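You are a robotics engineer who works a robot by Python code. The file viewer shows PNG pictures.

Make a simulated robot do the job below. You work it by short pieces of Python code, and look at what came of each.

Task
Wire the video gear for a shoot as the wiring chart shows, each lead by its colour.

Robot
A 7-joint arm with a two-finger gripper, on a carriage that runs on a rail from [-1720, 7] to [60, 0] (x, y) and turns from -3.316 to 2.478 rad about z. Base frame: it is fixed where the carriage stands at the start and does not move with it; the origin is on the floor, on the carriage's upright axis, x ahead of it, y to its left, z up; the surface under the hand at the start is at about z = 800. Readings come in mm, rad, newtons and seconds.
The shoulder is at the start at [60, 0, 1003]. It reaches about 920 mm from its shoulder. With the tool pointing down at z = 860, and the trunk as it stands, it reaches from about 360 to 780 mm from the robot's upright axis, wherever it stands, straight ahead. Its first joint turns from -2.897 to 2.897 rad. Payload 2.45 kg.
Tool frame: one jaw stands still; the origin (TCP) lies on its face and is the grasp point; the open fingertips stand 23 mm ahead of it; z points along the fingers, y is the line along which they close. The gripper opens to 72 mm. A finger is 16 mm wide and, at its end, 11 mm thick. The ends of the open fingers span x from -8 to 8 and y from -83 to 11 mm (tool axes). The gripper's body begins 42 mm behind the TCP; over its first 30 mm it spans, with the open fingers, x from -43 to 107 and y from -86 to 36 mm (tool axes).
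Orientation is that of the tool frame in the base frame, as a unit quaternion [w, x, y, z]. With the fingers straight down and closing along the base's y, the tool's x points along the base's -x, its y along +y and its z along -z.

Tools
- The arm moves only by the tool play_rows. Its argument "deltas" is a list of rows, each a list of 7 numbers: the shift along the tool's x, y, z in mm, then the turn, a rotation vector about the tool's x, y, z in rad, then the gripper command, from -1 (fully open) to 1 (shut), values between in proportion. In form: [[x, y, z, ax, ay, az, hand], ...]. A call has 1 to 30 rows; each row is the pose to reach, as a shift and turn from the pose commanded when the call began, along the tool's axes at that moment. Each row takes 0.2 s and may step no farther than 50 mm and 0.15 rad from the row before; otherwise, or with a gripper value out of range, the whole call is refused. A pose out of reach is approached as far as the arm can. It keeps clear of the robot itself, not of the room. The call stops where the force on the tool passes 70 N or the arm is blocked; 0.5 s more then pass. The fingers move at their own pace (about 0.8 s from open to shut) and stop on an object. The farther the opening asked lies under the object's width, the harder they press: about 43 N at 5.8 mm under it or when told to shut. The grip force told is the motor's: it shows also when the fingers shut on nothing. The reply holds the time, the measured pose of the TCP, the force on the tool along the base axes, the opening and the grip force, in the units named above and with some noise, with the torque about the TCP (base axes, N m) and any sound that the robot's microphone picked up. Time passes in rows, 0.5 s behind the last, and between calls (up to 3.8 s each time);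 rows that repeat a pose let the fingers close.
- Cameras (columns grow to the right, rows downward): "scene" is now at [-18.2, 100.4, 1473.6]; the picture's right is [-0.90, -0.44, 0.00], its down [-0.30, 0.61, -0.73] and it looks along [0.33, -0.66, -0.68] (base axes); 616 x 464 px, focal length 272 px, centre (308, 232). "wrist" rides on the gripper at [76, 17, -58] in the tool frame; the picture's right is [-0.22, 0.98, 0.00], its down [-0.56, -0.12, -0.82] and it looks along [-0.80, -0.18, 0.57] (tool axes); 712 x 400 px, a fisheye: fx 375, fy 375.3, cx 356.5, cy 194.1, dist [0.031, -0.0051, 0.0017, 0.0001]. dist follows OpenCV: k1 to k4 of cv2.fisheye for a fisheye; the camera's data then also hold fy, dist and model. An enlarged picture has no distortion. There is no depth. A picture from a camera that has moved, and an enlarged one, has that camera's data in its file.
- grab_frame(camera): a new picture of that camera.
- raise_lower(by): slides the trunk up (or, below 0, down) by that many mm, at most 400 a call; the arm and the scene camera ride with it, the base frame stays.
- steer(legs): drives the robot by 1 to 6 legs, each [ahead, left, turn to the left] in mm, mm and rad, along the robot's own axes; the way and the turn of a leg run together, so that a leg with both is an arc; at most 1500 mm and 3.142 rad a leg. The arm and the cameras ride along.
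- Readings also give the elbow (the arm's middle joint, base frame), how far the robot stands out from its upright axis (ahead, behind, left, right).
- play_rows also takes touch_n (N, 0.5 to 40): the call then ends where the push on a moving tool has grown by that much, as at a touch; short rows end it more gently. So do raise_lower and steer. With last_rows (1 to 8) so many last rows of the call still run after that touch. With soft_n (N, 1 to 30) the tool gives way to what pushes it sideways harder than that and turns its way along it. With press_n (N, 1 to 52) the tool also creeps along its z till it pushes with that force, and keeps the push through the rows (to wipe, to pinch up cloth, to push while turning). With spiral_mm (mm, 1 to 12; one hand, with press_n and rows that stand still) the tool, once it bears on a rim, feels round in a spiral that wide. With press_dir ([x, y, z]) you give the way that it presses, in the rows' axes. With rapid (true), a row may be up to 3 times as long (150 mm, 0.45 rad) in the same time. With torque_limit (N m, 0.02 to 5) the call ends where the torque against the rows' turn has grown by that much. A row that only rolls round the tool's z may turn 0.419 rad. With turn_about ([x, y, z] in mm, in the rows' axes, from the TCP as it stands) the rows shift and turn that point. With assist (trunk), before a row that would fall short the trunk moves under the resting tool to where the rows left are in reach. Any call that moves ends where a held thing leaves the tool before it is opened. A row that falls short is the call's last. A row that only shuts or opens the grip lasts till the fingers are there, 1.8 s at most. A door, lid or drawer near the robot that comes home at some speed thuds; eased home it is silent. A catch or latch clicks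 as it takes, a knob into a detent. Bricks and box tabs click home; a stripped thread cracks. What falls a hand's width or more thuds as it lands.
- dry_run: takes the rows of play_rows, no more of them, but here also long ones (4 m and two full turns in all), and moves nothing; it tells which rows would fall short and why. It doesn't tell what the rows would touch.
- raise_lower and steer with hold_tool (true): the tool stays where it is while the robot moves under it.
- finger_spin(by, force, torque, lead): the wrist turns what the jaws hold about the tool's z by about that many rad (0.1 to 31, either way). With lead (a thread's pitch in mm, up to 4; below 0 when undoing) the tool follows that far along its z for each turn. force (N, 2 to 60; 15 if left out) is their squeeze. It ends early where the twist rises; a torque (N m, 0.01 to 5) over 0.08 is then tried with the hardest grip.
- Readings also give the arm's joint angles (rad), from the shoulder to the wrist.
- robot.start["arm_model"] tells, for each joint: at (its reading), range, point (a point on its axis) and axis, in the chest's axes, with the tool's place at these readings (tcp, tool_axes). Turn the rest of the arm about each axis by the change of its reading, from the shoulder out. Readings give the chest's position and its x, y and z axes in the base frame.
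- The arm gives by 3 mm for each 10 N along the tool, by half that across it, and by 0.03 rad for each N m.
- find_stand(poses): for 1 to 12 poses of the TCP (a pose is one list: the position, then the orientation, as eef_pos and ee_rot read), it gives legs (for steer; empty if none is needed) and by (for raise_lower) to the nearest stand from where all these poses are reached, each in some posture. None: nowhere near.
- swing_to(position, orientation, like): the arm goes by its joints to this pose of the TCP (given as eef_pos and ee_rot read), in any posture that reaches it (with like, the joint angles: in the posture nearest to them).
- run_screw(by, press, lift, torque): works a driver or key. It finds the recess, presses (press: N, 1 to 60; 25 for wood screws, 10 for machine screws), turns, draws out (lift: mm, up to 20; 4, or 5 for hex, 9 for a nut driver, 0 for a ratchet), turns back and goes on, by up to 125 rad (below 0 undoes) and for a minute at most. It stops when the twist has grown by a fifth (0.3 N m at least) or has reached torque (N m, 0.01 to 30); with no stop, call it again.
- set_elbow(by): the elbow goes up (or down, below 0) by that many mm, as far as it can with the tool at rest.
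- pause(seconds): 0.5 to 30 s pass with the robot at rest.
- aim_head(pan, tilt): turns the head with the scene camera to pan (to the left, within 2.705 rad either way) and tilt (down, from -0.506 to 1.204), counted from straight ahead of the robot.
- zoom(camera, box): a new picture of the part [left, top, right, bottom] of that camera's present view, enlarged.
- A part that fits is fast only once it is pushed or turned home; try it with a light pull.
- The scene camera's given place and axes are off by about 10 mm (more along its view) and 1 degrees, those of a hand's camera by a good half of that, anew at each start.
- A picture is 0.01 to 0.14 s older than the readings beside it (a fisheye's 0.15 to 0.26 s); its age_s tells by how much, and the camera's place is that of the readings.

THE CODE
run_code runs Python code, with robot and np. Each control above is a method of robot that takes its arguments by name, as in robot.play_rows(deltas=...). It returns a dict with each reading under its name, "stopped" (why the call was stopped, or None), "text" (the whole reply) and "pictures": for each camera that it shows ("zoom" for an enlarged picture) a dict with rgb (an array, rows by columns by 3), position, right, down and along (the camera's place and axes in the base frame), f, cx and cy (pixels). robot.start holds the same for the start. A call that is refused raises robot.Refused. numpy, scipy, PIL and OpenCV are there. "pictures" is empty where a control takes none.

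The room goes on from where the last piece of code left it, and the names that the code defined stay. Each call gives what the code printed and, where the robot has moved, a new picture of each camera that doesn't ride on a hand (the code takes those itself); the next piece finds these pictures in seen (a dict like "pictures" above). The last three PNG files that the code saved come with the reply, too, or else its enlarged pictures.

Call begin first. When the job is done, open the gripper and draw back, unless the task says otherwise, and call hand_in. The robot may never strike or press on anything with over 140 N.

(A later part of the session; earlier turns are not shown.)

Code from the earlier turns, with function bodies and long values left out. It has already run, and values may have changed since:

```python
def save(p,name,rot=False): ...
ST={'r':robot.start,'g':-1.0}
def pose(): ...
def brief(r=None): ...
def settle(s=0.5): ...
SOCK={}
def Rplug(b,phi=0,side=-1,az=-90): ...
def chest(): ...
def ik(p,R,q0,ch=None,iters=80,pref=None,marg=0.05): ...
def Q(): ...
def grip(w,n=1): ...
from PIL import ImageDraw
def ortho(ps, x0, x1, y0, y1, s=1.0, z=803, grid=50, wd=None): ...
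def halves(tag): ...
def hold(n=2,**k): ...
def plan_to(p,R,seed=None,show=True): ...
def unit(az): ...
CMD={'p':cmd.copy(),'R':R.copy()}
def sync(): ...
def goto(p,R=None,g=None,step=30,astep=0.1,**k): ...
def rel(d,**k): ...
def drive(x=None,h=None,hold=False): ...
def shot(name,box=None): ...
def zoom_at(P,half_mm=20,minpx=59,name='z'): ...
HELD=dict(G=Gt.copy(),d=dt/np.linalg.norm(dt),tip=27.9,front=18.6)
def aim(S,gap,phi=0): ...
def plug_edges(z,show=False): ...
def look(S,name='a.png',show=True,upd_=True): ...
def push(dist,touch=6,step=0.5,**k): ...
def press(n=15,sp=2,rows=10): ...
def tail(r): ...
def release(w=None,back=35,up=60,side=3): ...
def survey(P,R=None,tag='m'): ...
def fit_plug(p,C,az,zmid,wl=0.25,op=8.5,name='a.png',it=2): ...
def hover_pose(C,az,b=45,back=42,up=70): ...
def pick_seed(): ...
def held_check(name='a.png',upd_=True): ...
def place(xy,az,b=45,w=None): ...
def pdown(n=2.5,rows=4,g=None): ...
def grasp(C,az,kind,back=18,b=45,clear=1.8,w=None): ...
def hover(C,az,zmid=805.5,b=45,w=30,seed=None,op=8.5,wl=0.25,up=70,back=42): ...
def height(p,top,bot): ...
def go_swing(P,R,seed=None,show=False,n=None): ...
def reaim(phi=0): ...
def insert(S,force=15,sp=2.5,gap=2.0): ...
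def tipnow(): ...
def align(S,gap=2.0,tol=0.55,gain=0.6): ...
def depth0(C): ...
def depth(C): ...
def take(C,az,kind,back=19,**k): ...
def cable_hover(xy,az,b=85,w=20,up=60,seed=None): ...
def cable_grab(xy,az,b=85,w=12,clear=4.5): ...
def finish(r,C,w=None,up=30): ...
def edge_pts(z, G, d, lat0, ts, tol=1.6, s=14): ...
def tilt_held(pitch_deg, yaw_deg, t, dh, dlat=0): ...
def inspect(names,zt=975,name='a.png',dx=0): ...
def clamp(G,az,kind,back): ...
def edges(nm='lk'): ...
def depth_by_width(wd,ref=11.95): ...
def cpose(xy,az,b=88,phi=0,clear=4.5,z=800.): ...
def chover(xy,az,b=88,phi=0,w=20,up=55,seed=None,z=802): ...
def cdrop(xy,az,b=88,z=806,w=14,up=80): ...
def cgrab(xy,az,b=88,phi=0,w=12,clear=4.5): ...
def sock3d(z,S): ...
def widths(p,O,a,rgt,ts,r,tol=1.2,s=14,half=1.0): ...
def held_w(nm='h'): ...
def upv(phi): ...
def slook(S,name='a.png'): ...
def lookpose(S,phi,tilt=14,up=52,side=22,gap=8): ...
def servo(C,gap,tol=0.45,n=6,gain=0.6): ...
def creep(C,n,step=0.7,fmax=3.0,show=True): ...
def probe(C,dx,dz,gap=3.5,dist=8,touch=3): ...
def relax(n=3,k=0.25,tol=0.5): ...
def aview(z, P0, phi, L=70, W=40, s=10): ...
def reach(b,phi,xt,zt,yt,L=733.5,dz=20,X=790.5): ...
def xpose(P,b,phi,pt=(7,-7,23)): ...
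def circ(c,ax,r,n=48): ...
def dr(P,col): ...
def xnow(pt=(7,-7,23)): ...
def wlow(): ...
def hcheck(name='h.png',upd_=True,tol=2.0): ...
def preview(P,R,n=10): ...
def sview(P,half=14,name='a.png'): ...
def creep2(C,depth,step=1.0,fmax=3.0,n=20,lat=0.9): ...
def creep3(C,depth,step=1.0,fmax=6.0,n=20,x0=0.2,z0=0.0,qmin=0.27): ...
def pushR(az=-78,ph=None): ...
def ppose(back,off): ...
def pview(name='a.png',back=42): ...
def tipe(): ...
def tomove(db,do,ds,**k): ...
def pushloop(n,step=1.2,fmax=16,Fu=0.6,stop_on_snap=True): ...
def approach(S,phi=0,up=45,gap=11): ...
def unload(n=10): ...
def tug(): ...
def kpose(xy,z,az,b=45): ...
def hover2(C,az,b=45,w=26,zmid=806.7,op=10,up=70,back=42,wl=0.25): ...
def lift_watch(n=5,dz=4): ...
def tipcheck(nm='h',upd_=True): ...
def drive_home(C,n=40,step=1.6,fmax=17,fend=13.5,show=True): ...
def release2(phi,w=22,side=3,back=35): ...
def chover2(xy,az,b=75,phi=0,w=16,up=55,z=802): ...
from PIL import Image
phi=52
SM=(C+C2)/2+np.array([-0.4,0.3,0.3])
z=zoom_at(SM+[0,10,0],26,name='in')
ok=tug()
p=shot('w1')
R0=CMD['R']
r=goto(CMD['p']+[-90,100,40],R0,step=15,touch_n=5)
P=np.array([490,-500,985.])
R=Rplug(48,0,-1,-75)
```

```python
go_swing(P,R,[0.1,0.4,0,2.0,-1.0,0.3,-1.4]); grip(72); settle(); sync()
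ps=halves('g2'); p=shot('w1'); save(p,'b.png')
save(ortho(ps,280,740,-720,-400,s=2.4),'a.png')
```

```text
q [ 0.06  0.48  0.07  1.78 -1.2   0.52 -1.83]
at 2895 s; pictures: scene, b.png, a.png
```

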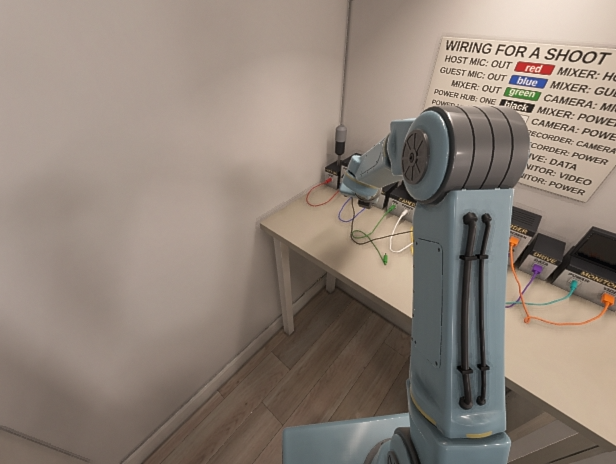

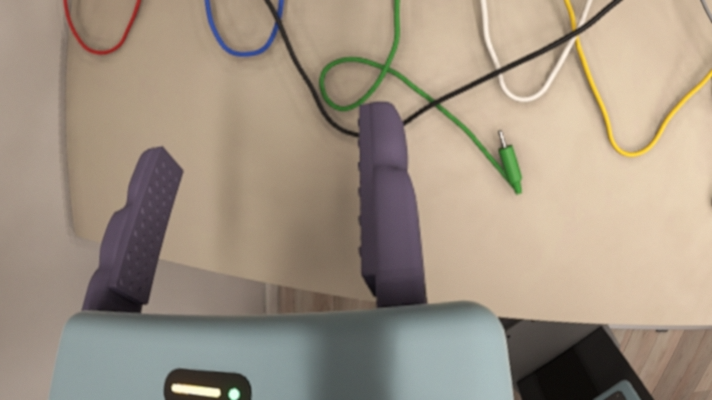

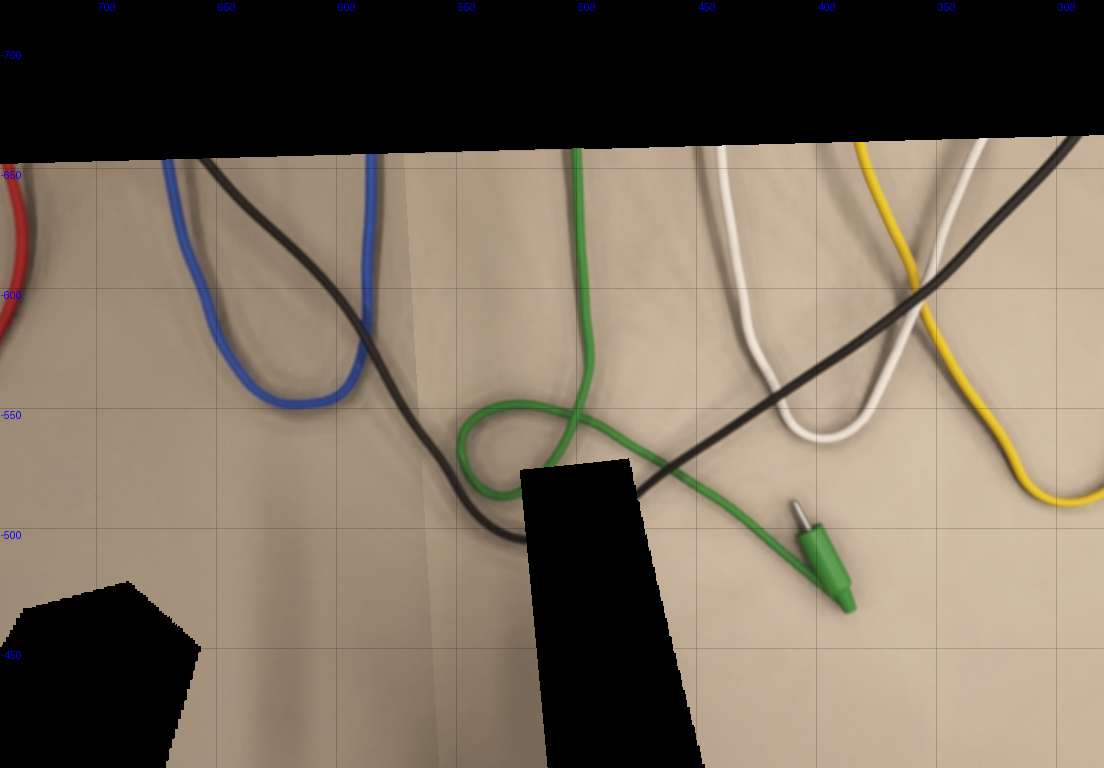

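```python
xy=np.array([434,-507.]); J=np.array([386.5,-467.]); rad=np.linalg.norm(xy-J); a0=np.degrees(np.arctan2(*(xy-J)[::-1])); print(rad,a0)
for b_ in (85,70):
  for sd in (Q(),[0,0.5,0,2.0,0,0.8,-2.8],[0,0.5,0,2.0,-2.5,-0.8,-0.5],[0,0.5,0,2.0,0.5,0.8,2.5]):
    q=np.array(sd,float); o=[]
    for a in (a0,a0+25,a0+50):
        T,R=cpose(J+rad*unit(a)[:2],a,b_); q,e1,e2=ik(T,R,q); o.append((q,round(e1,1),round(e2,2)))
    print(b_,o[0],o[2])
```

```text
62.09871174187111 -40.10090754621224
85 (array([ 0.8 ,  1.04,  1.02,  1.63, -1.35,  1.16, -2.95]), np.float64(0.0), np.float64(0.02)) (array([ 0.86,  1.18,  1.27,  1.71, -1.57,  1.36, -2.95]), np.float64(0.0), np.float64(0.78))
85 (array([ 0.8 ,  1.04,  1.01,  1.63, -1.35,  1.16, -2.95]), np.float64(0.0), np.float64(0.02)) (array([ 0.86,  1.18,  1.27,  1.71, -1.57,  1.36, -2.95]), np.float64(0.0), np.float64(0.78))
85 (array([ 0.05,  0.79, -0.24,  1.63, -2.62, -0.79, -0.3 ]), np.float64(0.0), np.float64(0.0)) (array([ 0.15,  0.74, -0.  ,  1.71, -2.81, -0.76, -0.98]), np.float64(0.0), np.float64(0.0))
85 (array([ 0.06,  0.78, -0.23,  1.63,  0.09,  0.79,  2.44]), np.float64(0.0), np.float64(0.0)) (array([ 0.18,  0.74,  0.04,  1.71, -0.12,  0.76,  1.81]), np.float64(0.0), np.float64(0.0))
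70 (array([ 0.66,  0.8 ,  0.61,  1.83, -1.01,  0.46, -2.79]), np.float64(0.0), np.float64(0.0)) (array([ 1.01,  1.29,  1.39,  1.8 , -1.57,  1.16, -2.95]), np.float64(0.0), np.float64(0.72))
70 (array([ 0.56,  0.76,  0.46,  1.83, -0.77,  0.39, -2.95]), np.float64(0.0), np.float64(0.0)) (array([ 1.01,  1.29,  1.39,  1.8 , -1.57,  1.16, -2.95]), np.float64(0.0), np.float64(0.72))
70 (array([ 0.17,  0.71, -0.09,  1.83, -2.51, -0.36, -0.69]), np.float64(0.0), np.float64(0.0)) (array([ 0.43,  0.73,  0.27,  1.8 , -2.7 , -0.58, -1.27]), np.float64(0.0), np.float64(0.0))
70 (array([ 0.18,  0.71, -0.08,  1.83,  0.43,  0.35,  2.29]), np.float64(0.0), np.float64(0.0)) (array([0.45, 0.74, 0.3 , 1.8 , 0.1 , 0.57, 1.62]), np.float64(0.0), np.float64(0.0))
at 2895 s; pictures: none, as the robot has not moved
```

```python
T,R=cpose(xy,a0,80); sd=[0.1,0.6,-0.1,1.75,-2.4,-0.6,-0.5]
q=plan_to(T+[0,0,120],R,sd)
for a in (a0,a0+25,a0+50):
    T2,R2=cpose(J+rad*unit(a)[:2],a,80); q,e1,e2=ik(T2,R2,q); print(q,round(e1,1))
```

```text
q0 [ 0.06  0.48  0.07  1.78 -1.2   0.52 -1.83] q [ 0.01  0.59 -0.31  1.6  -2.58 -0.97 -0.25] 0.0 0.0
    [ 490.13 -499.43  986.98] [ 0.18 -0.65 -0.74] [ 0.19 -0.72  0.67]
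    [ 514.18 -525.19 1002.9 ] [ 0.35 -0.68 -0.64] [ 0.21 -0.61  0.76]
    [ 532.42 -532.52 1007.62] [ 0.5  -0.62 -0.61] [ 0.27 -0.56  0.78]
    [ 537.3  -527.49  998.68] [ 0.57 -0.49 -0.66] [ 0.38 -0.55  0.74]
    [ 522.64 -517.56  979.13] [ 0.54 -0.34 -0.77] [ 0.53 -0.57  0.63]
    [ 485.58 -509.52  956.89] [ 0.39 -0.2  -0.9 ] [ 0.68 -0.6   0.43]
    [ 428.05 -507.87  942.65] [ 0.13 -0.11 -0.98] [ 0.75 -0.63  0.17]
[ 0.06  0.76 -0.24  1.7  -2.57 -0.66 -0.44] 0.0
[ 0.14  0.74 -0.09  1.71 -2.65 -0.67 -0.78] 0.0
[ 0.22  0.73  0.05  1.74 -2.74 -0.7  -1.1 ] 0.0
at 2895 s; pictures: none, as the robot has not moved
```

```python
grip(14); go_swing(T+[0,0,120],R,sd); sync()
R=chover2(xy,a0,b=80,w=14)
```

```text
q [-0.02  0.59 -0.36  1.6  -2.54 -0.98 -0.28]
every row is in reach
[-0.03  0.69 -0.38  1.67 -2.47 -0.81 -0.42]
at 2904 s; pictures: scene, a.png
```

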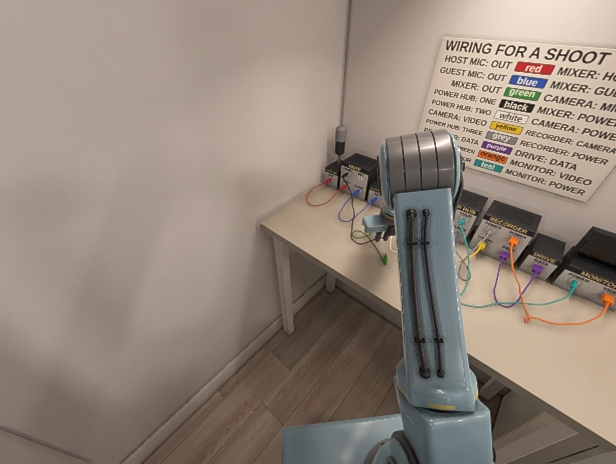

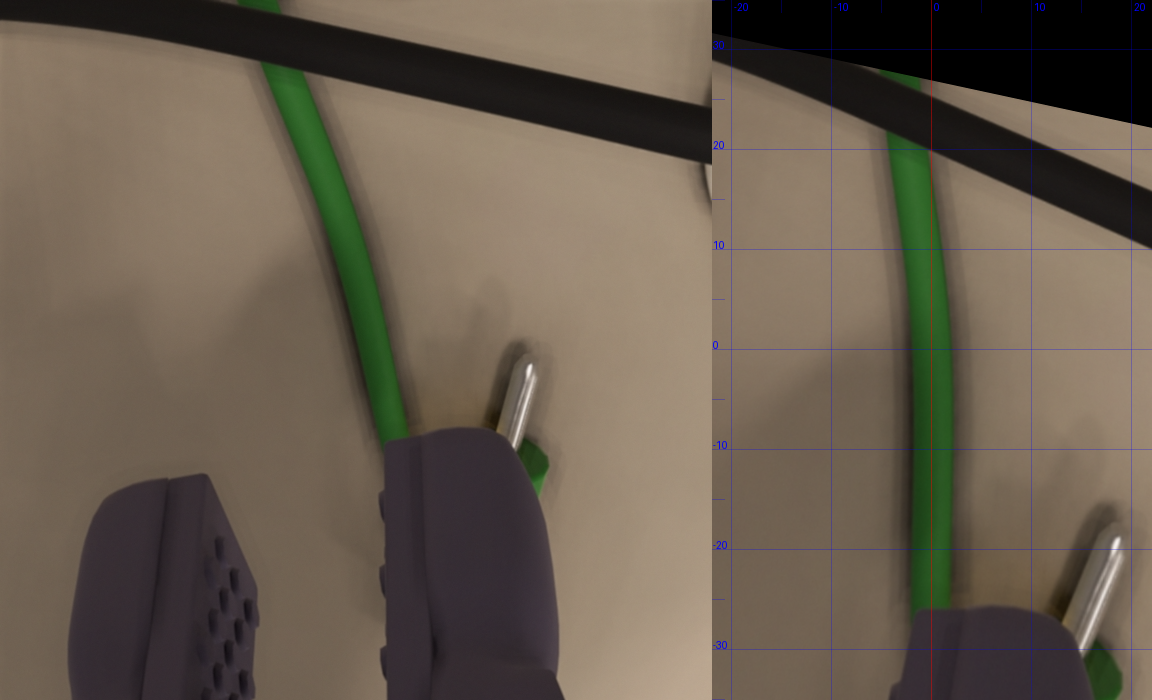

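```python
xy2=xy-2*unit(a0)[:2]; rad=np.linalg.norm(xy2-J)
cgrab(xy2,a0,b=80,w=12)
r=rel([0,0,3],step=1.5)
z0=CMD['p'][2]
for a in np.linspace(a0,a0+55,6)[1:]:
    T2,R2=cpose(J+rad*unit(a)[:2],a,80,clear=2); T2[2]=z0; r=goto(T2,R2,step=4,astep=0.06)
brief(r); settle(); p=shot('w1'); save(p,'b.png'); print(Q())
z=robot.zoom(camera='scene',box=[320,190,440,280])['pictures']['zoom']; save(z,'a.png')
```

```text
touch [ 424.01 -503.79  800.19]
[ 423.99 -503.94  800.18]
t 2912.2 pos [427.1, -506.3, 824.2] q [0.03, 0.937, -0.34, 0.081] F [0.0, 0.6, 1.6] M [0.0, 0.0, 0.0] w 2.4 42.3 stop None
t 2918.9 pos [439.9, -455.8, 826.8] q [-0.009, 0.988, 0.129, 0.087] F [0.4, -0.4, -0.4] M [0.03, -0.01, -0.01] w 2.4 42.6 stop None
[ 0.07  0.71 -0.17  1.77 -2.48 -0.76 -1.37]
at 2919 s; pictures: scene, c.png, b.png, a.png
```

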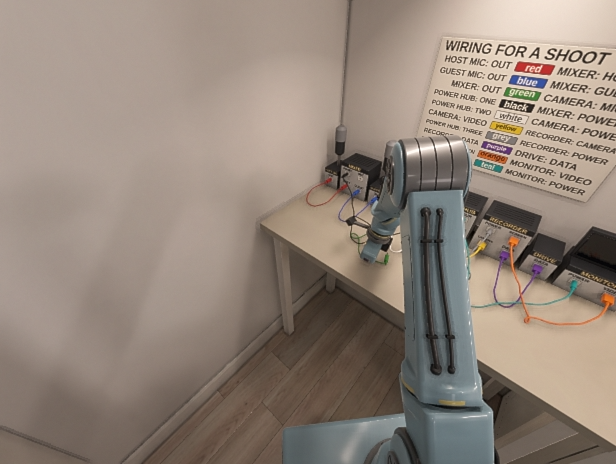

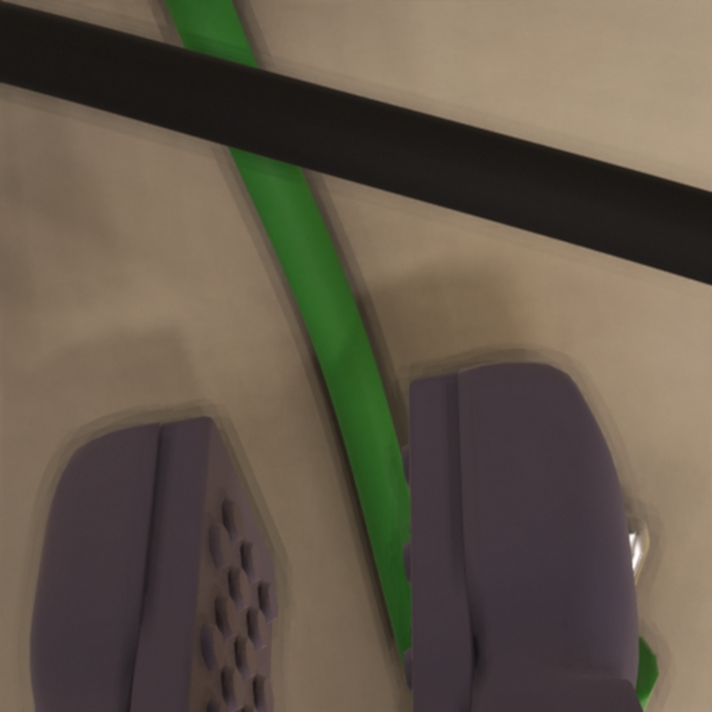

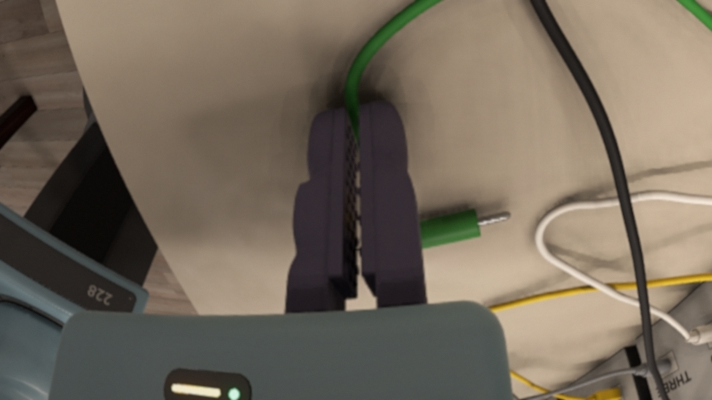

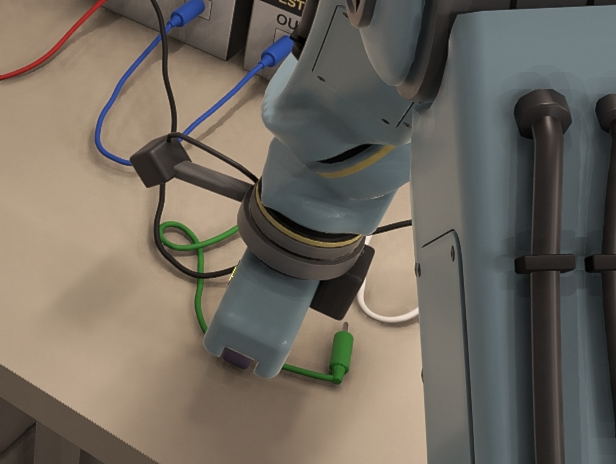

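```python
r=rel([0,0,-2],step=1); grip(14); R=CMD['R']; goto(CMD['p']+R[:,1]*3,R); rel([0,0,25],step=6); rel([0,0,90],step=20)
settle(); z=robot.zoom(camera='scene',box=[320,190,440,280])['pictures']['zoom']; save(z,'a.png')
C0=np.array([397,-489.]); az0=-66
P,R=hover_pose(C0,az0,40)
for cx in (57,-30,-100):
    dx=chest()[0][0]-cx
    for sd in ([0,0.7,0,1.9,-2.4,0.5,-0.6],):
        q1,e1,_=ik(P+[dx,0,0],R,np.array(sd,float)); q2,e2,_=ik(P+[dx,0,-65]+unit(az0)*38,R,q1)
        print(cx,q1,round(e1,1),q2,round(e2,1))
print(Q())
```

```text
57 [ 0.43  0.46  0.33  2.38 -2.81  0.72 -0.56] 0.0 [ 0.68  0.76  0.63  2.27 -2.81  0.98 -0.88] 1.8
-30 [ 0.03  0.52  0.05  2.19 -2.57  0.59 -0.55] 0.0 [ 0.08  0.71  0.08  2.08 -2.72  0.68 -0.48] 0.0
-100 [-0.15  0.6  -0.04  2.   -2.29  0.52 -0.7 ] 0.0 [-0.08  0.78 -0.    1.89 -2.45  0.57 -0.6 ] 0.0
[ 0.02  0.56 -0.24  1.66 -2.48 -1.07 -1.17]
at 2924 s; pictures: scene, a.png
```

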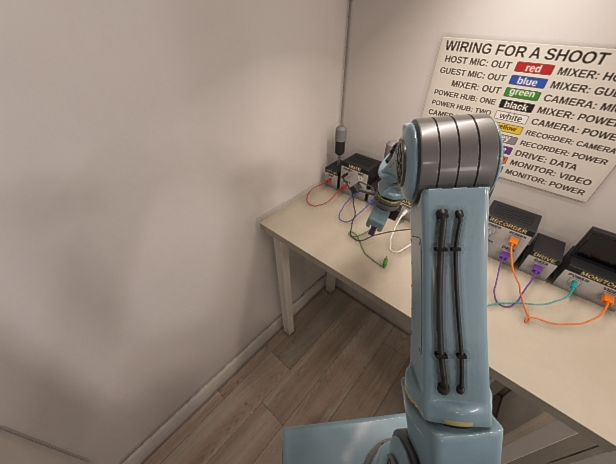

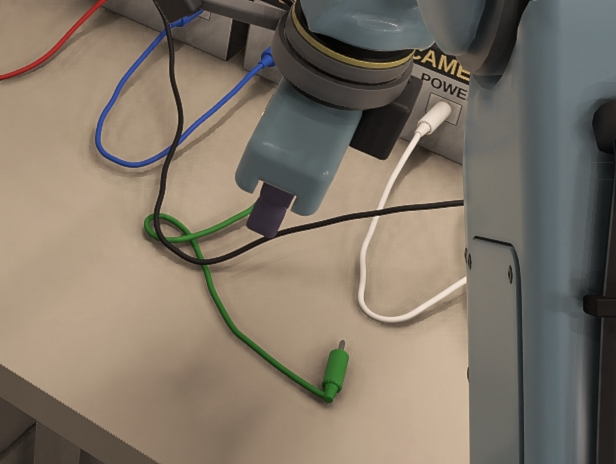

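```python
rel([0,0,30],step=15); drive(x=-100); print(pose()[0])
C0=np.array([394,-482.]); az0=-68
P,R=hover_pose(C0,az0,40); sd=[-0.15,0.6,-0.04,2.0,-2.29,0.52,-0.7]
q=plan_to(P+[0,0,40],R,sd)
```

```text
carriage [-96.5   0.3 952.6] -0.7539264215861929
[ 288.2 -458.   969.8]
q0 [ 0.02  0.52 -0.25  1.62 -2.48 -1.16 -1.11] q [-0.23  0.52 -0.13  2.   -2.04  0.46 -0.88] 0.0 0.0
    [ 287.75 -458.26  969.13] [ 0.17  0.05 -0.98] [0.95 0.25 0.17]
    [ 331.71 -452.23  957.79] [ 0.32 -0.05 -0.95] [0.95 0.07 0.32]
    [ 364.7  -448.58  950.58] [ 0.43 -0.17 -0.89] [ 0.88 -0.12  0.45]
    [ 385.17 -446.58  945.37] [ 0.48 -0.31 -0.82] [ 0.77 -0.29  0.56]
    [ 392.39 -444.81  940.66] [ 0.47 -0.45 -0.76] [ 0.62 -0.44  0.65]
    [ 386.44 -441.36  935.86] [ 0.41 -0.59 -0.7 ] [ 0.43 -0.55  0.72]
    [ 368.21 -434.19  931.28] [ 0.29 -0.71 -0.64] [ 0.24 -0.6   0.77]
at 2927 s; pictures: scene
```

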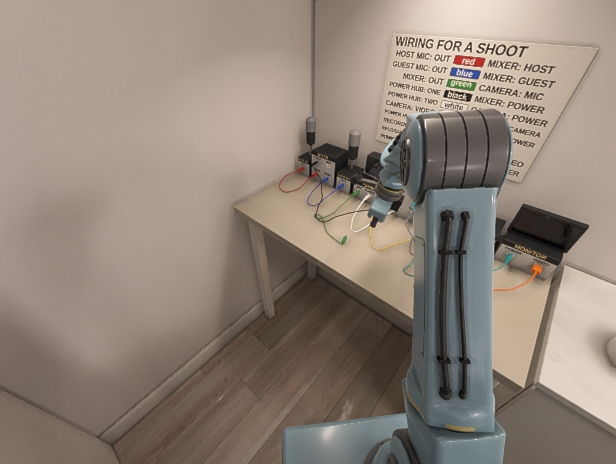

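```python
grip(26); go_swing(P+[0,0,40],R,sd); sync()
res=hover2(C0,az0,b=40,w=26,zmid=805.5,op=8.5); print(res)
```

```text
q [-0.26  0.52 -0.16  2.   -2.04  0.44 -0.87]
every row is in reach
[-0.21  0.59 -0.09  2.02 -2.25  0.53 -0.69]
plug centre [ 391.82 -477.65  805.5 ] az -70.6 width 11.8 length 26.9
(array([ 391.82, -477.65,  805.5 ]), np.float64(-70.61543560729294))
at 2935 s; pictures: scene, a.png
```

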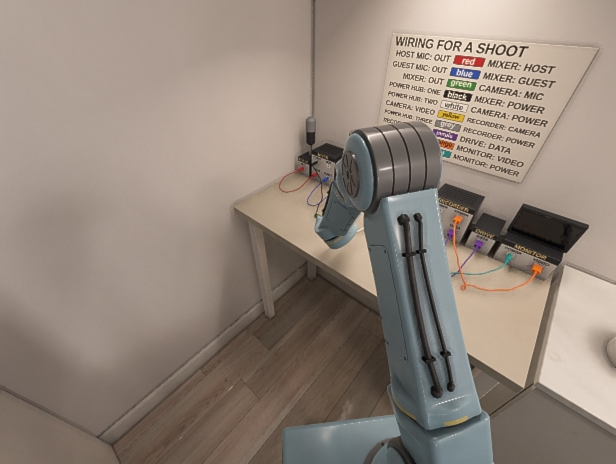

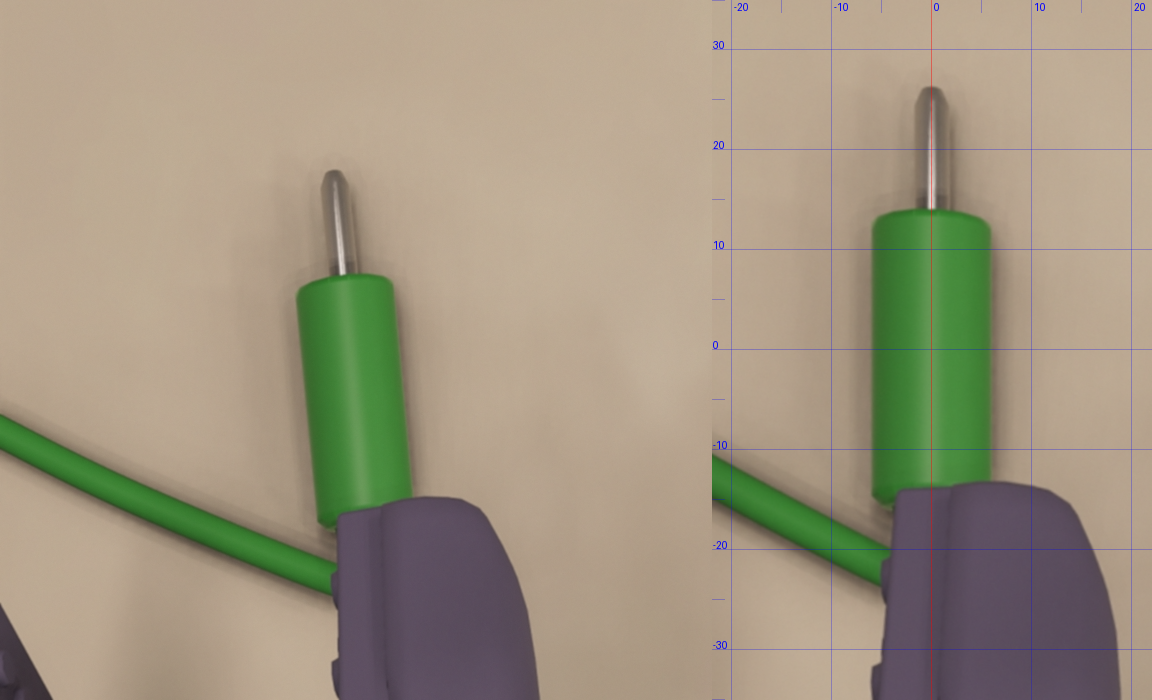

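```python
C,az=res; C=C-unit(az)*1.0
ok=grasp(C,az,'mini',back=18.5,b=40,w=17)
if ok:
    HELD['r']=6.0; HELD['tip']=HELD['front']+13
    lift_watch(3,4); r=rel([0,0,35],step=8,touch_n=4); z=held_check('h.png'); edges('h'); print(HELD,Q())
```

```text
err at 15 up [1.47 0.72 0.29]
stopped in row 15: the force on the tool changed by as much as was asked; the commanded pose now lies on the row's line, as far along as the tool got corner [ 383.98 -476.88  800.68] aim [ 383.07 -475.99  800.  ] F [-0.9, 1.3, 0.4]
pressed [ 383.92 -476.91  800.61] [0.6, -0.9, 1.7] [-0.24, 0.1, 2.38]
t 2944.0 pos [379.9, -465.0, 821.5] q [0.245, 0.738, -0.525, 0.346] F [1.1, 0.3, 3.2] M [-0.04, 0.01, 0.01] w 10.1 42.5 stop None
corner [ 384.05 -476.83  800.62]
held [-3.93 -5.55 16.97] [0.64 0.   0.77]
w 10.1 None | w 10.1 None | w 10.1 None | 
plug lat 0.13 width 11.89 front 0.22 w 10.1 F [0.3, 0.8, 0.4]
h L [-5.95 -5.95 -5.95 -5.94 -6.44] slope 0.065 R [5.94 5.95 5.95] slope -0.002
{'G': array([-4.05, -5.42, 16.83]), 'd': array([0.64, 0.  , 0.77]), 'front': 18.5, 'tip': 31.5, 'r': 6.0, 'kind': 'mini'} [-0.19  0.69 -0.11  1.92 -2.2   0.51 -0.7 ]
at 2950 s; pictures: scene, h.png
```

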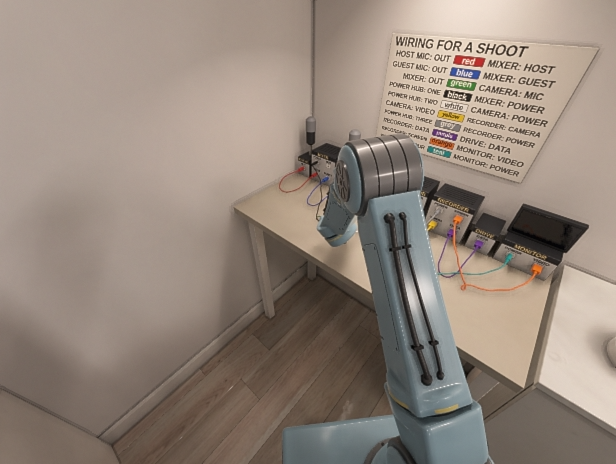

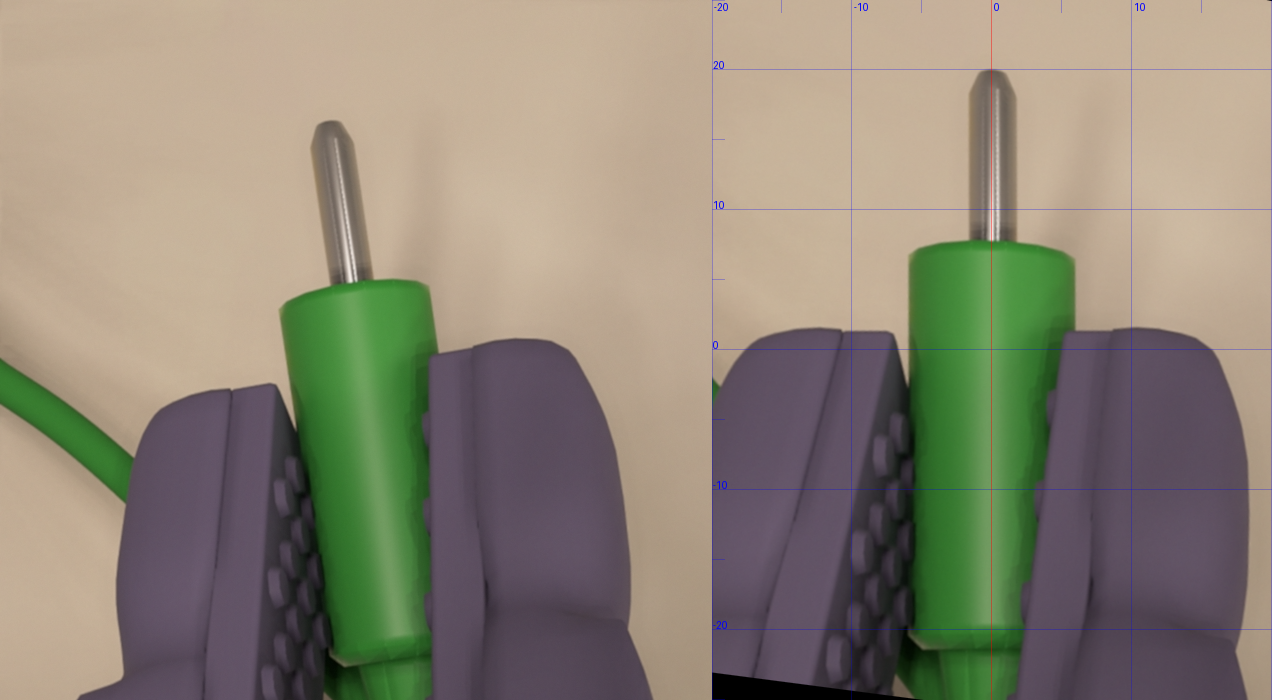

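```python
r=rel([0,10,15],step=8)
drive(x=58); print(pose()[0],Q(),ST['r']['gripper_width'],hold(3)['mean force'])
p=shot('w1'); save(p,'b.png')
S=SOCK['mix_out']+[1.0,-2.2,0]
for ph in (24,30,36,42):
    out=[]
    for gap in (38,11,-13):
        P1,R1=aim(S,gap,ph); q,e1,e2=ik(P1,R1,np.array([0.03,1.0,0,1.0,-1.7,0.35,-0.7])); out.append((q,round(e1,1)))
    print(ph,*[o[0] for o in out],out[2][1])
```

```text
carriage [ 57.2  -0.1 952.8] -0.7552714577954733
[ 534.3 -455.7  882.3] [-0.22  0.65 -0.13  1.93 -2.14  0.5  -0.75] 10.1 [0.03, 0.17, 0.09]
24 [ 0.05  1.04  0.13  1.02 -1.4   0.58 -1.33] [ 0.09  1.1   0.19  0.88 -1.34  0.62 -1.49] [ 0.13  1.18  0.26  0.72 -1.29  0.67 -1.67] 0.0
30 [ 0.04  1.02  0.08  1.08 -1.48  0.46 -1.08] [ 0.1   1.08  0.15  0.95 -1.4   0.49 -1.26] [ 0.14  1.15  0.23  0.8  -1.33  0.54 -1.45] 0.0
36 [ 0.03  1.    0.02  1.14 -1.66  0.35 -0.73] [ 0.08  1.06  0.09  1.01 -1.51  0.36 -0.96] [ 0.13  1.12  0.17  0.88 -1.4   0.41 -1.19] 0.0
42 [ 0.02  0.99 -0.01  1.19 -2.01  0.3  -0.26] [ 0.06  1.05  0.01  1.06 -1.78  0.26 -0.51] [ 0.12  1.11  0.1   0.94 -1.56  0.28 -0.82] 0.0
at 2954 s; pictures: scene, b.png
```

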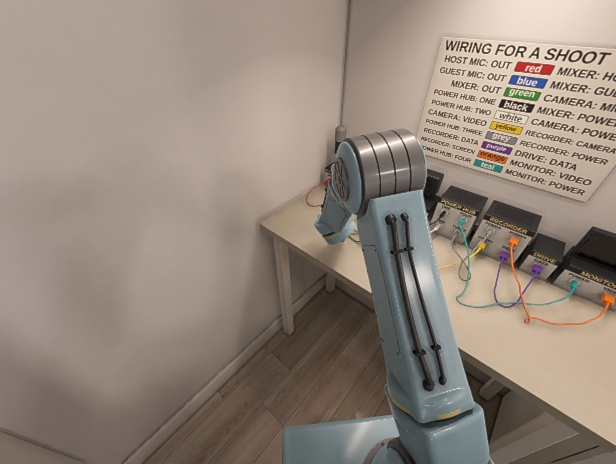

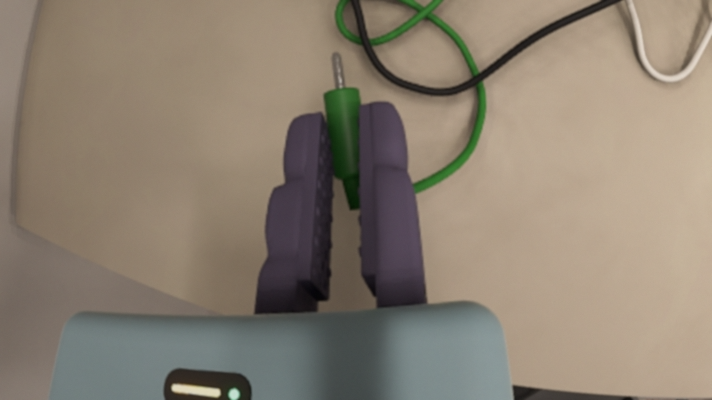

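```python
phi=30
Pm,Rm=aim(S,130,phi); Pm=Pm+np.array([-45,0,35]); print(Pm); preview(Pm,Rm,6)
```

```text
[ 595.87 -546.57  939.31]
[-0.19  0.66 -0.11  1.88 -2.11  0.49 -0.7 ] 0.0 tip [ 563.28 -509.35  878.46]
[-0.16  0.67 -0.09  1.82 -2.07  0.48 -0.66] 0.0 tip [ 572.33 -525.27  889.  ]
[-0.14  0.68 -0.07  1.76 -2.03  0.46 -0.62] 0.0 tip [ 581.27 -541.14  899.43]
[-0.11  0.7  -0.06  1.7  -1.99  0.46 -0.59] 0.0 tip [ 590.11 -556.96  909.75]
[-0.09  0.72 -0.04  1.63 -1.93  0.45 -0.56] 0.0 tip [ 598.85 -572.71  919.94]
[-0.08  0.74 -0.03  1.56 -1.88  0.45 -0.54] 0.0 tip [ 607.51 -588.4   930.  ]
at 2954 s; pictures: none, as the robot has not moved
```

```python
r=goto(Pm,Rm,step=6,astep=0.05,touch_n=3); brief(r); settle()
p=shot('w1'); save(p,'b.png'); print(hold(3)['mean force'])
z=robot.zoom(camera='scene',box=[310,170,430,260])['pictures']['zoom']; save(z,'a.png')
```

```text
t 2959.7 pos [595.8, -546.0, 938.9] q [-0.124, -0.541, 0.696, -0.455] F [-0.4, -0.8, 0.1] M [0.01, -0.01, -0.01] w 10.1 42.6 stop None
[-0.14, 0.34, -0.19]
at 2961 s; pictures: scene, b.png, a.png
```

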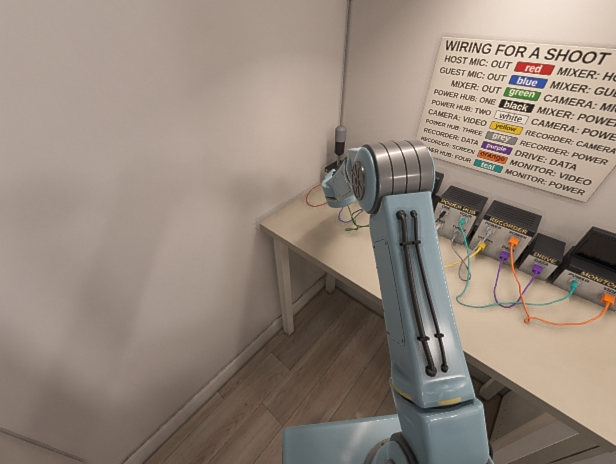

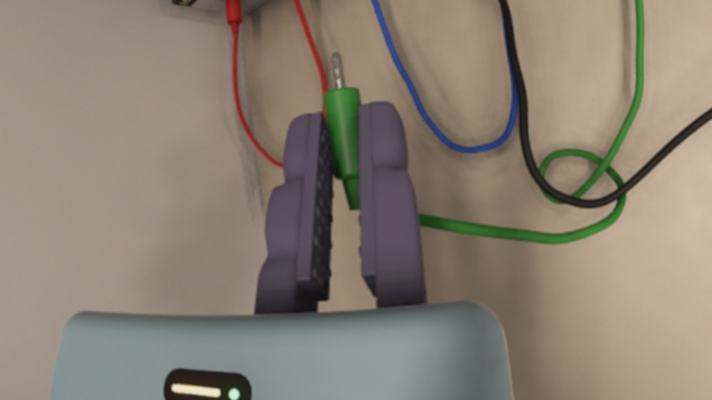

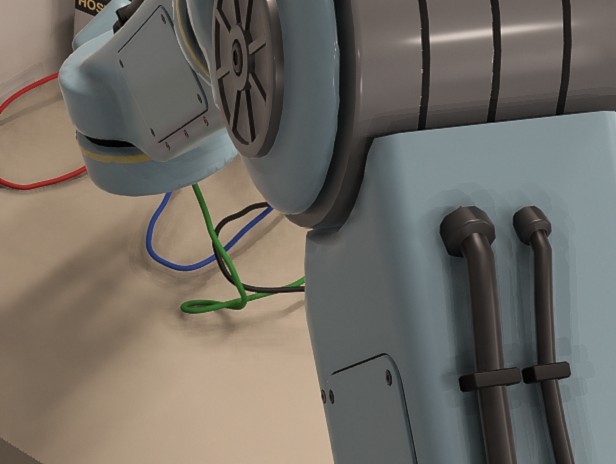

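```python
P1,R1=aim(S,70,phi); r=goto(P1+upv(phi)*28+[-10,0,0],R1,step=6,touch_n=3); brief(r); print(hold(3)['mean force'])
p=shot('w1'); save(p,'b.png')
e,C=approach(S,phi,up=18,gap=10); print(hold(4)['mean force'])
```

```text
t 2963.9 pos [616.7, -607.3, 927.6] q [-0.123, -0.541, 0.696, -0.456] F [-0.1, -0.2, 0.2] M [-0.03, -0.01, 0.02] w 10.1 42.5 stop None
[0.41, -0.07, -0.12]
[ 0.1   1.08  0.15  0.95 -1.39  0.48 -1.27]
plug lat 0.05 width 11.88 front 0.47 | socket-S [ 1.19 -0.94 -1.01] [23.8  17.85  0.39] | tip-socket [-1.82  9.36  0.94] axis [   0.14 -100.      0.02] F [0.0, -0.3, 0.3]
[0.01, 0.05, -0.2]
at 2970 s; pictures: scene, b.png, a.png
```

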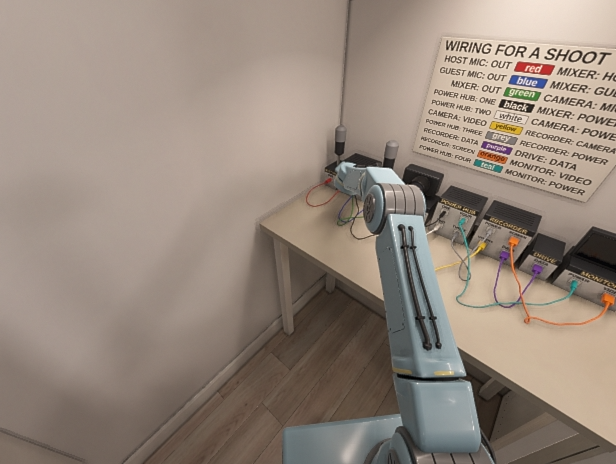

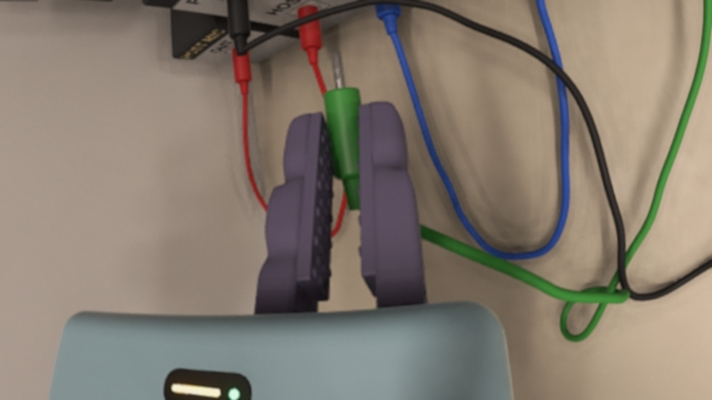

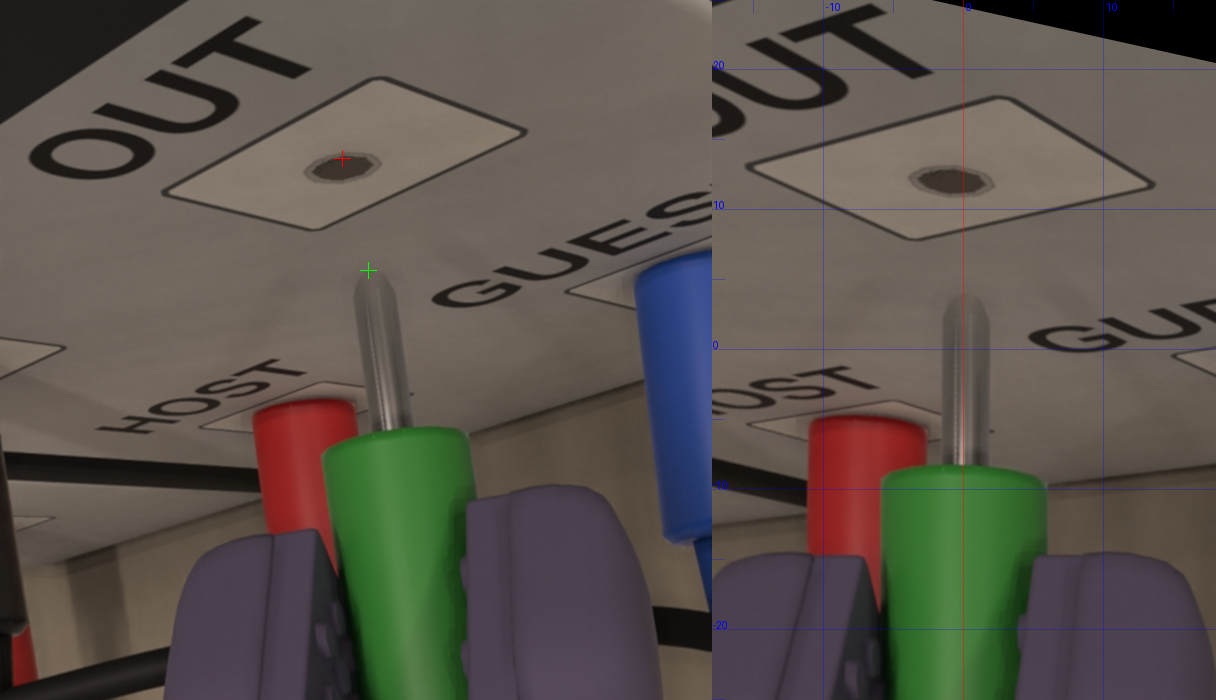

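```python
SM=np.array([652.5,-718.0,895.8])
rel([0.3,-2.5,0.4],step=2); e=servo(SM,3.0)
e,f=creep3(SM,4,1.2,2.5,9,x0=0,z0=0)
z=zoom_at(SM+[0,10,0],26,name='in'); save(z,'a.png')
```

```text
e [-0.    7.1   0.37]
   e [-1.14  3.57  0.83]
   e [ 0.21  1.99 -0.73]
   e [0.87 3.82 0.  ]
   e [-0.43  3.5   0.15]
e [-0.55  1.8  -0.1 ] F [-0.05 -0.02 -0.25] [ 0.17  0.91 -1.36  0.5  -1.32]  
e [ 0.68 -0.24 -0.83] F [-0.21  0.53  0.02] [ 0.18  0.89 -1.36  0.5  -1.34]  
e [ 0.04 -0.71  0.78] F [-0.82  1.27  0.03] [ 0.18  0.89 -1.35  0.51 -1.35]  
e [-1.36 -1.66  0.7 ] F [-0.63  0.68  2.21] [ 0.18  0.89 -1.36  0.5  -1.35]  
e [-1.3  -1.73  0.65] F [-1.78  2.02  2.25] [ 0.18  0.88 -1.35  0.51 -1.35]  
e [-0.75 -2.99  1.69] F [-3.82  3.91  2.25] [ 0.18  0.87 -1.35  0.52 -1.37]
at 2986 s; pictures: scene, a.png
```

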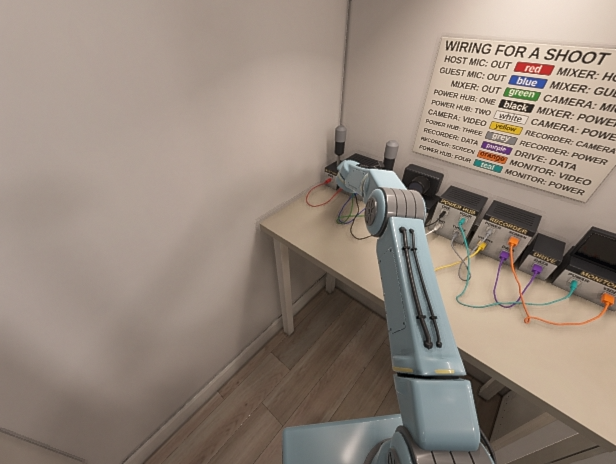

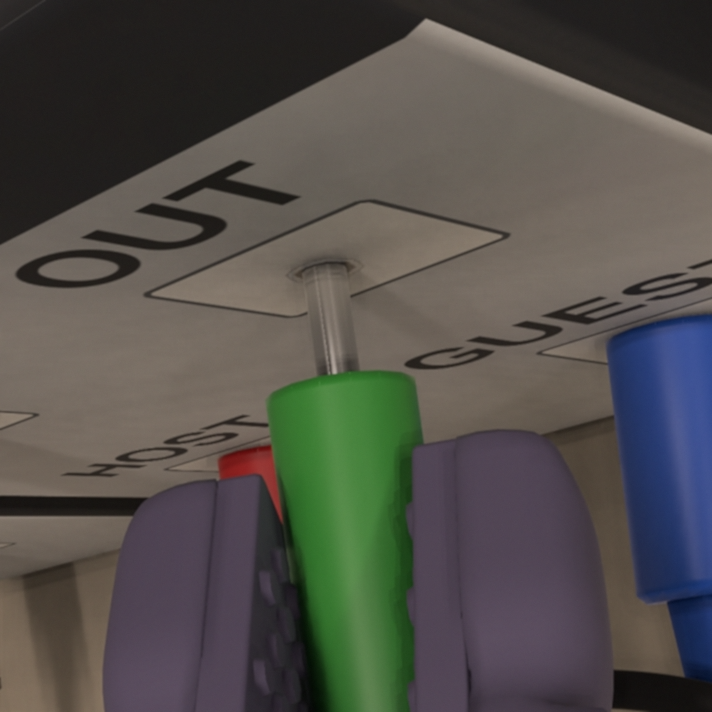

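```python
sn=drive_home(SM,n=30,step=1.3,fmax=18,fend=13)
z=zoom_at(SM+[0,10,0],26,name='in'); save(z,'a.png'); print(tipnow()-SM)
```

```text
-2.8 [-1.53  3.11  2.12]   | -4.1 [-0.14  2.93  1.22]   | -5.2 [0.19 3.3  0.99]   | -6.6 [-0.86  5.51 -0.06]   | -6.9 [-0.02  7.04 -0.36]   | -6.0 [-0.17  7.16 -0.34]   | -8.1 [-2.3   9.93 -0.34]   | -8.4 [-1.05 11.05 -0.28]   | -8.7 [-2.26 13.83 -0.59]   | -11.0 [-0.14 10.71  0.03] snap  | -12.4 [-1.29 10.72 -0.83]   | -12.4 [ 1.53  9.64 -0.49]   | -12.4 [-0.37 13.42 -0.8 ]   | 
snap True [ 0.14  1.15  0.23  0.81 -1.31  0.53 -1.48]
[ -1.09 -13.25   0.52]
at 3004 s; pictures: scene, a.png
```

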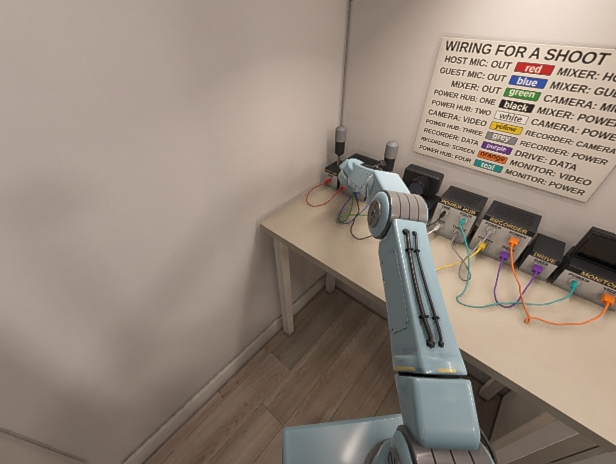

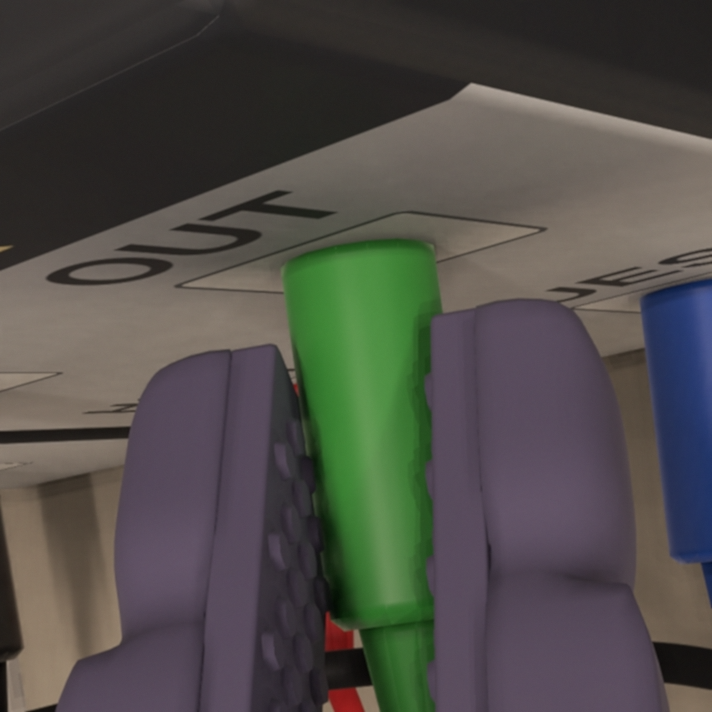

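```python
unload(); ok=tug(); print(ok)
if ok:
    release2(phi); r=rel([-10,20,45],touch_n=4); brief(r)
settle(); p=shot('w1'); save(p,'b.png'); print(Q())
```

```text
unloaded [ 0.11  0.56 -1.03]
pull -4.0 N, gave 0.01 mm
True
t 3016.9 pos [624.3, -669.0, 930.9] q [-0.125, -0.539, 0.697, -0.455] F [-0.7, -0.5, 0.2] M [-0.05, 0.02, -0.02] w 22.0 0.1 stop None
t 3019.2 pos [612.7, -649.4, 975.2] q [-0.125, -0.54, 0.696, -0.456] F [-0.9, 0.6, -0.8] M [-0.03, -0.02, 0.01] w 22.0 0.2 stop None
[ 0.12  0.9   0.16  1.1  -1.34  0.5  -1.32]
at 3020 s; pictures: scene, b.png
```

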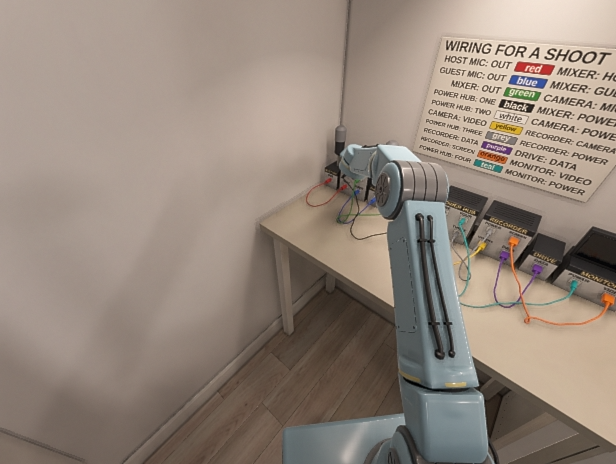

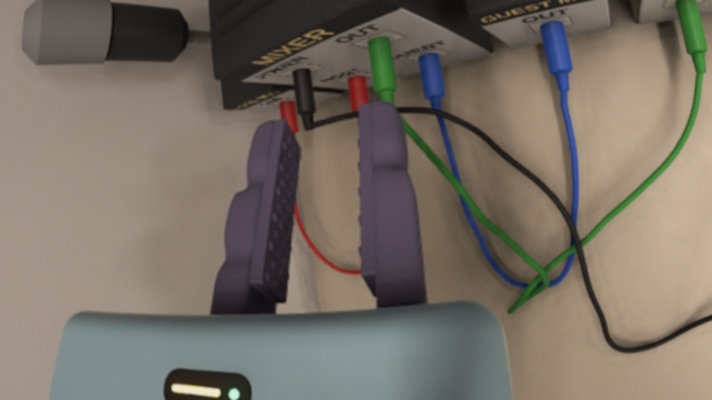

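```python
def tiles(names,half=20,sz=340,cols=4,name='a.png'):
    ims=[]
    for n in names:
        z=zoom_at(SOCK[n]+[0,6,0],half); I=Image.fromarray(z['rgb']).resize((sz,sz)); ImageDraw.Draw(I).text((4,4),n,fill=(255,255,0)); ims.append(np.array(I))
    while len(ims)%cols: ims.append(np.zeros_like(ims[0]))
    save(np.vstack([np.hstack(ims[i:i+cols]) for i in range(0,len(ims),cols)]),name)
tiles(['host','mix_pow','mix_host','mix_out','mix_guest','guest'],cols=3,sz=420)
```

```text
at 3020 s; pictures: a.png
```

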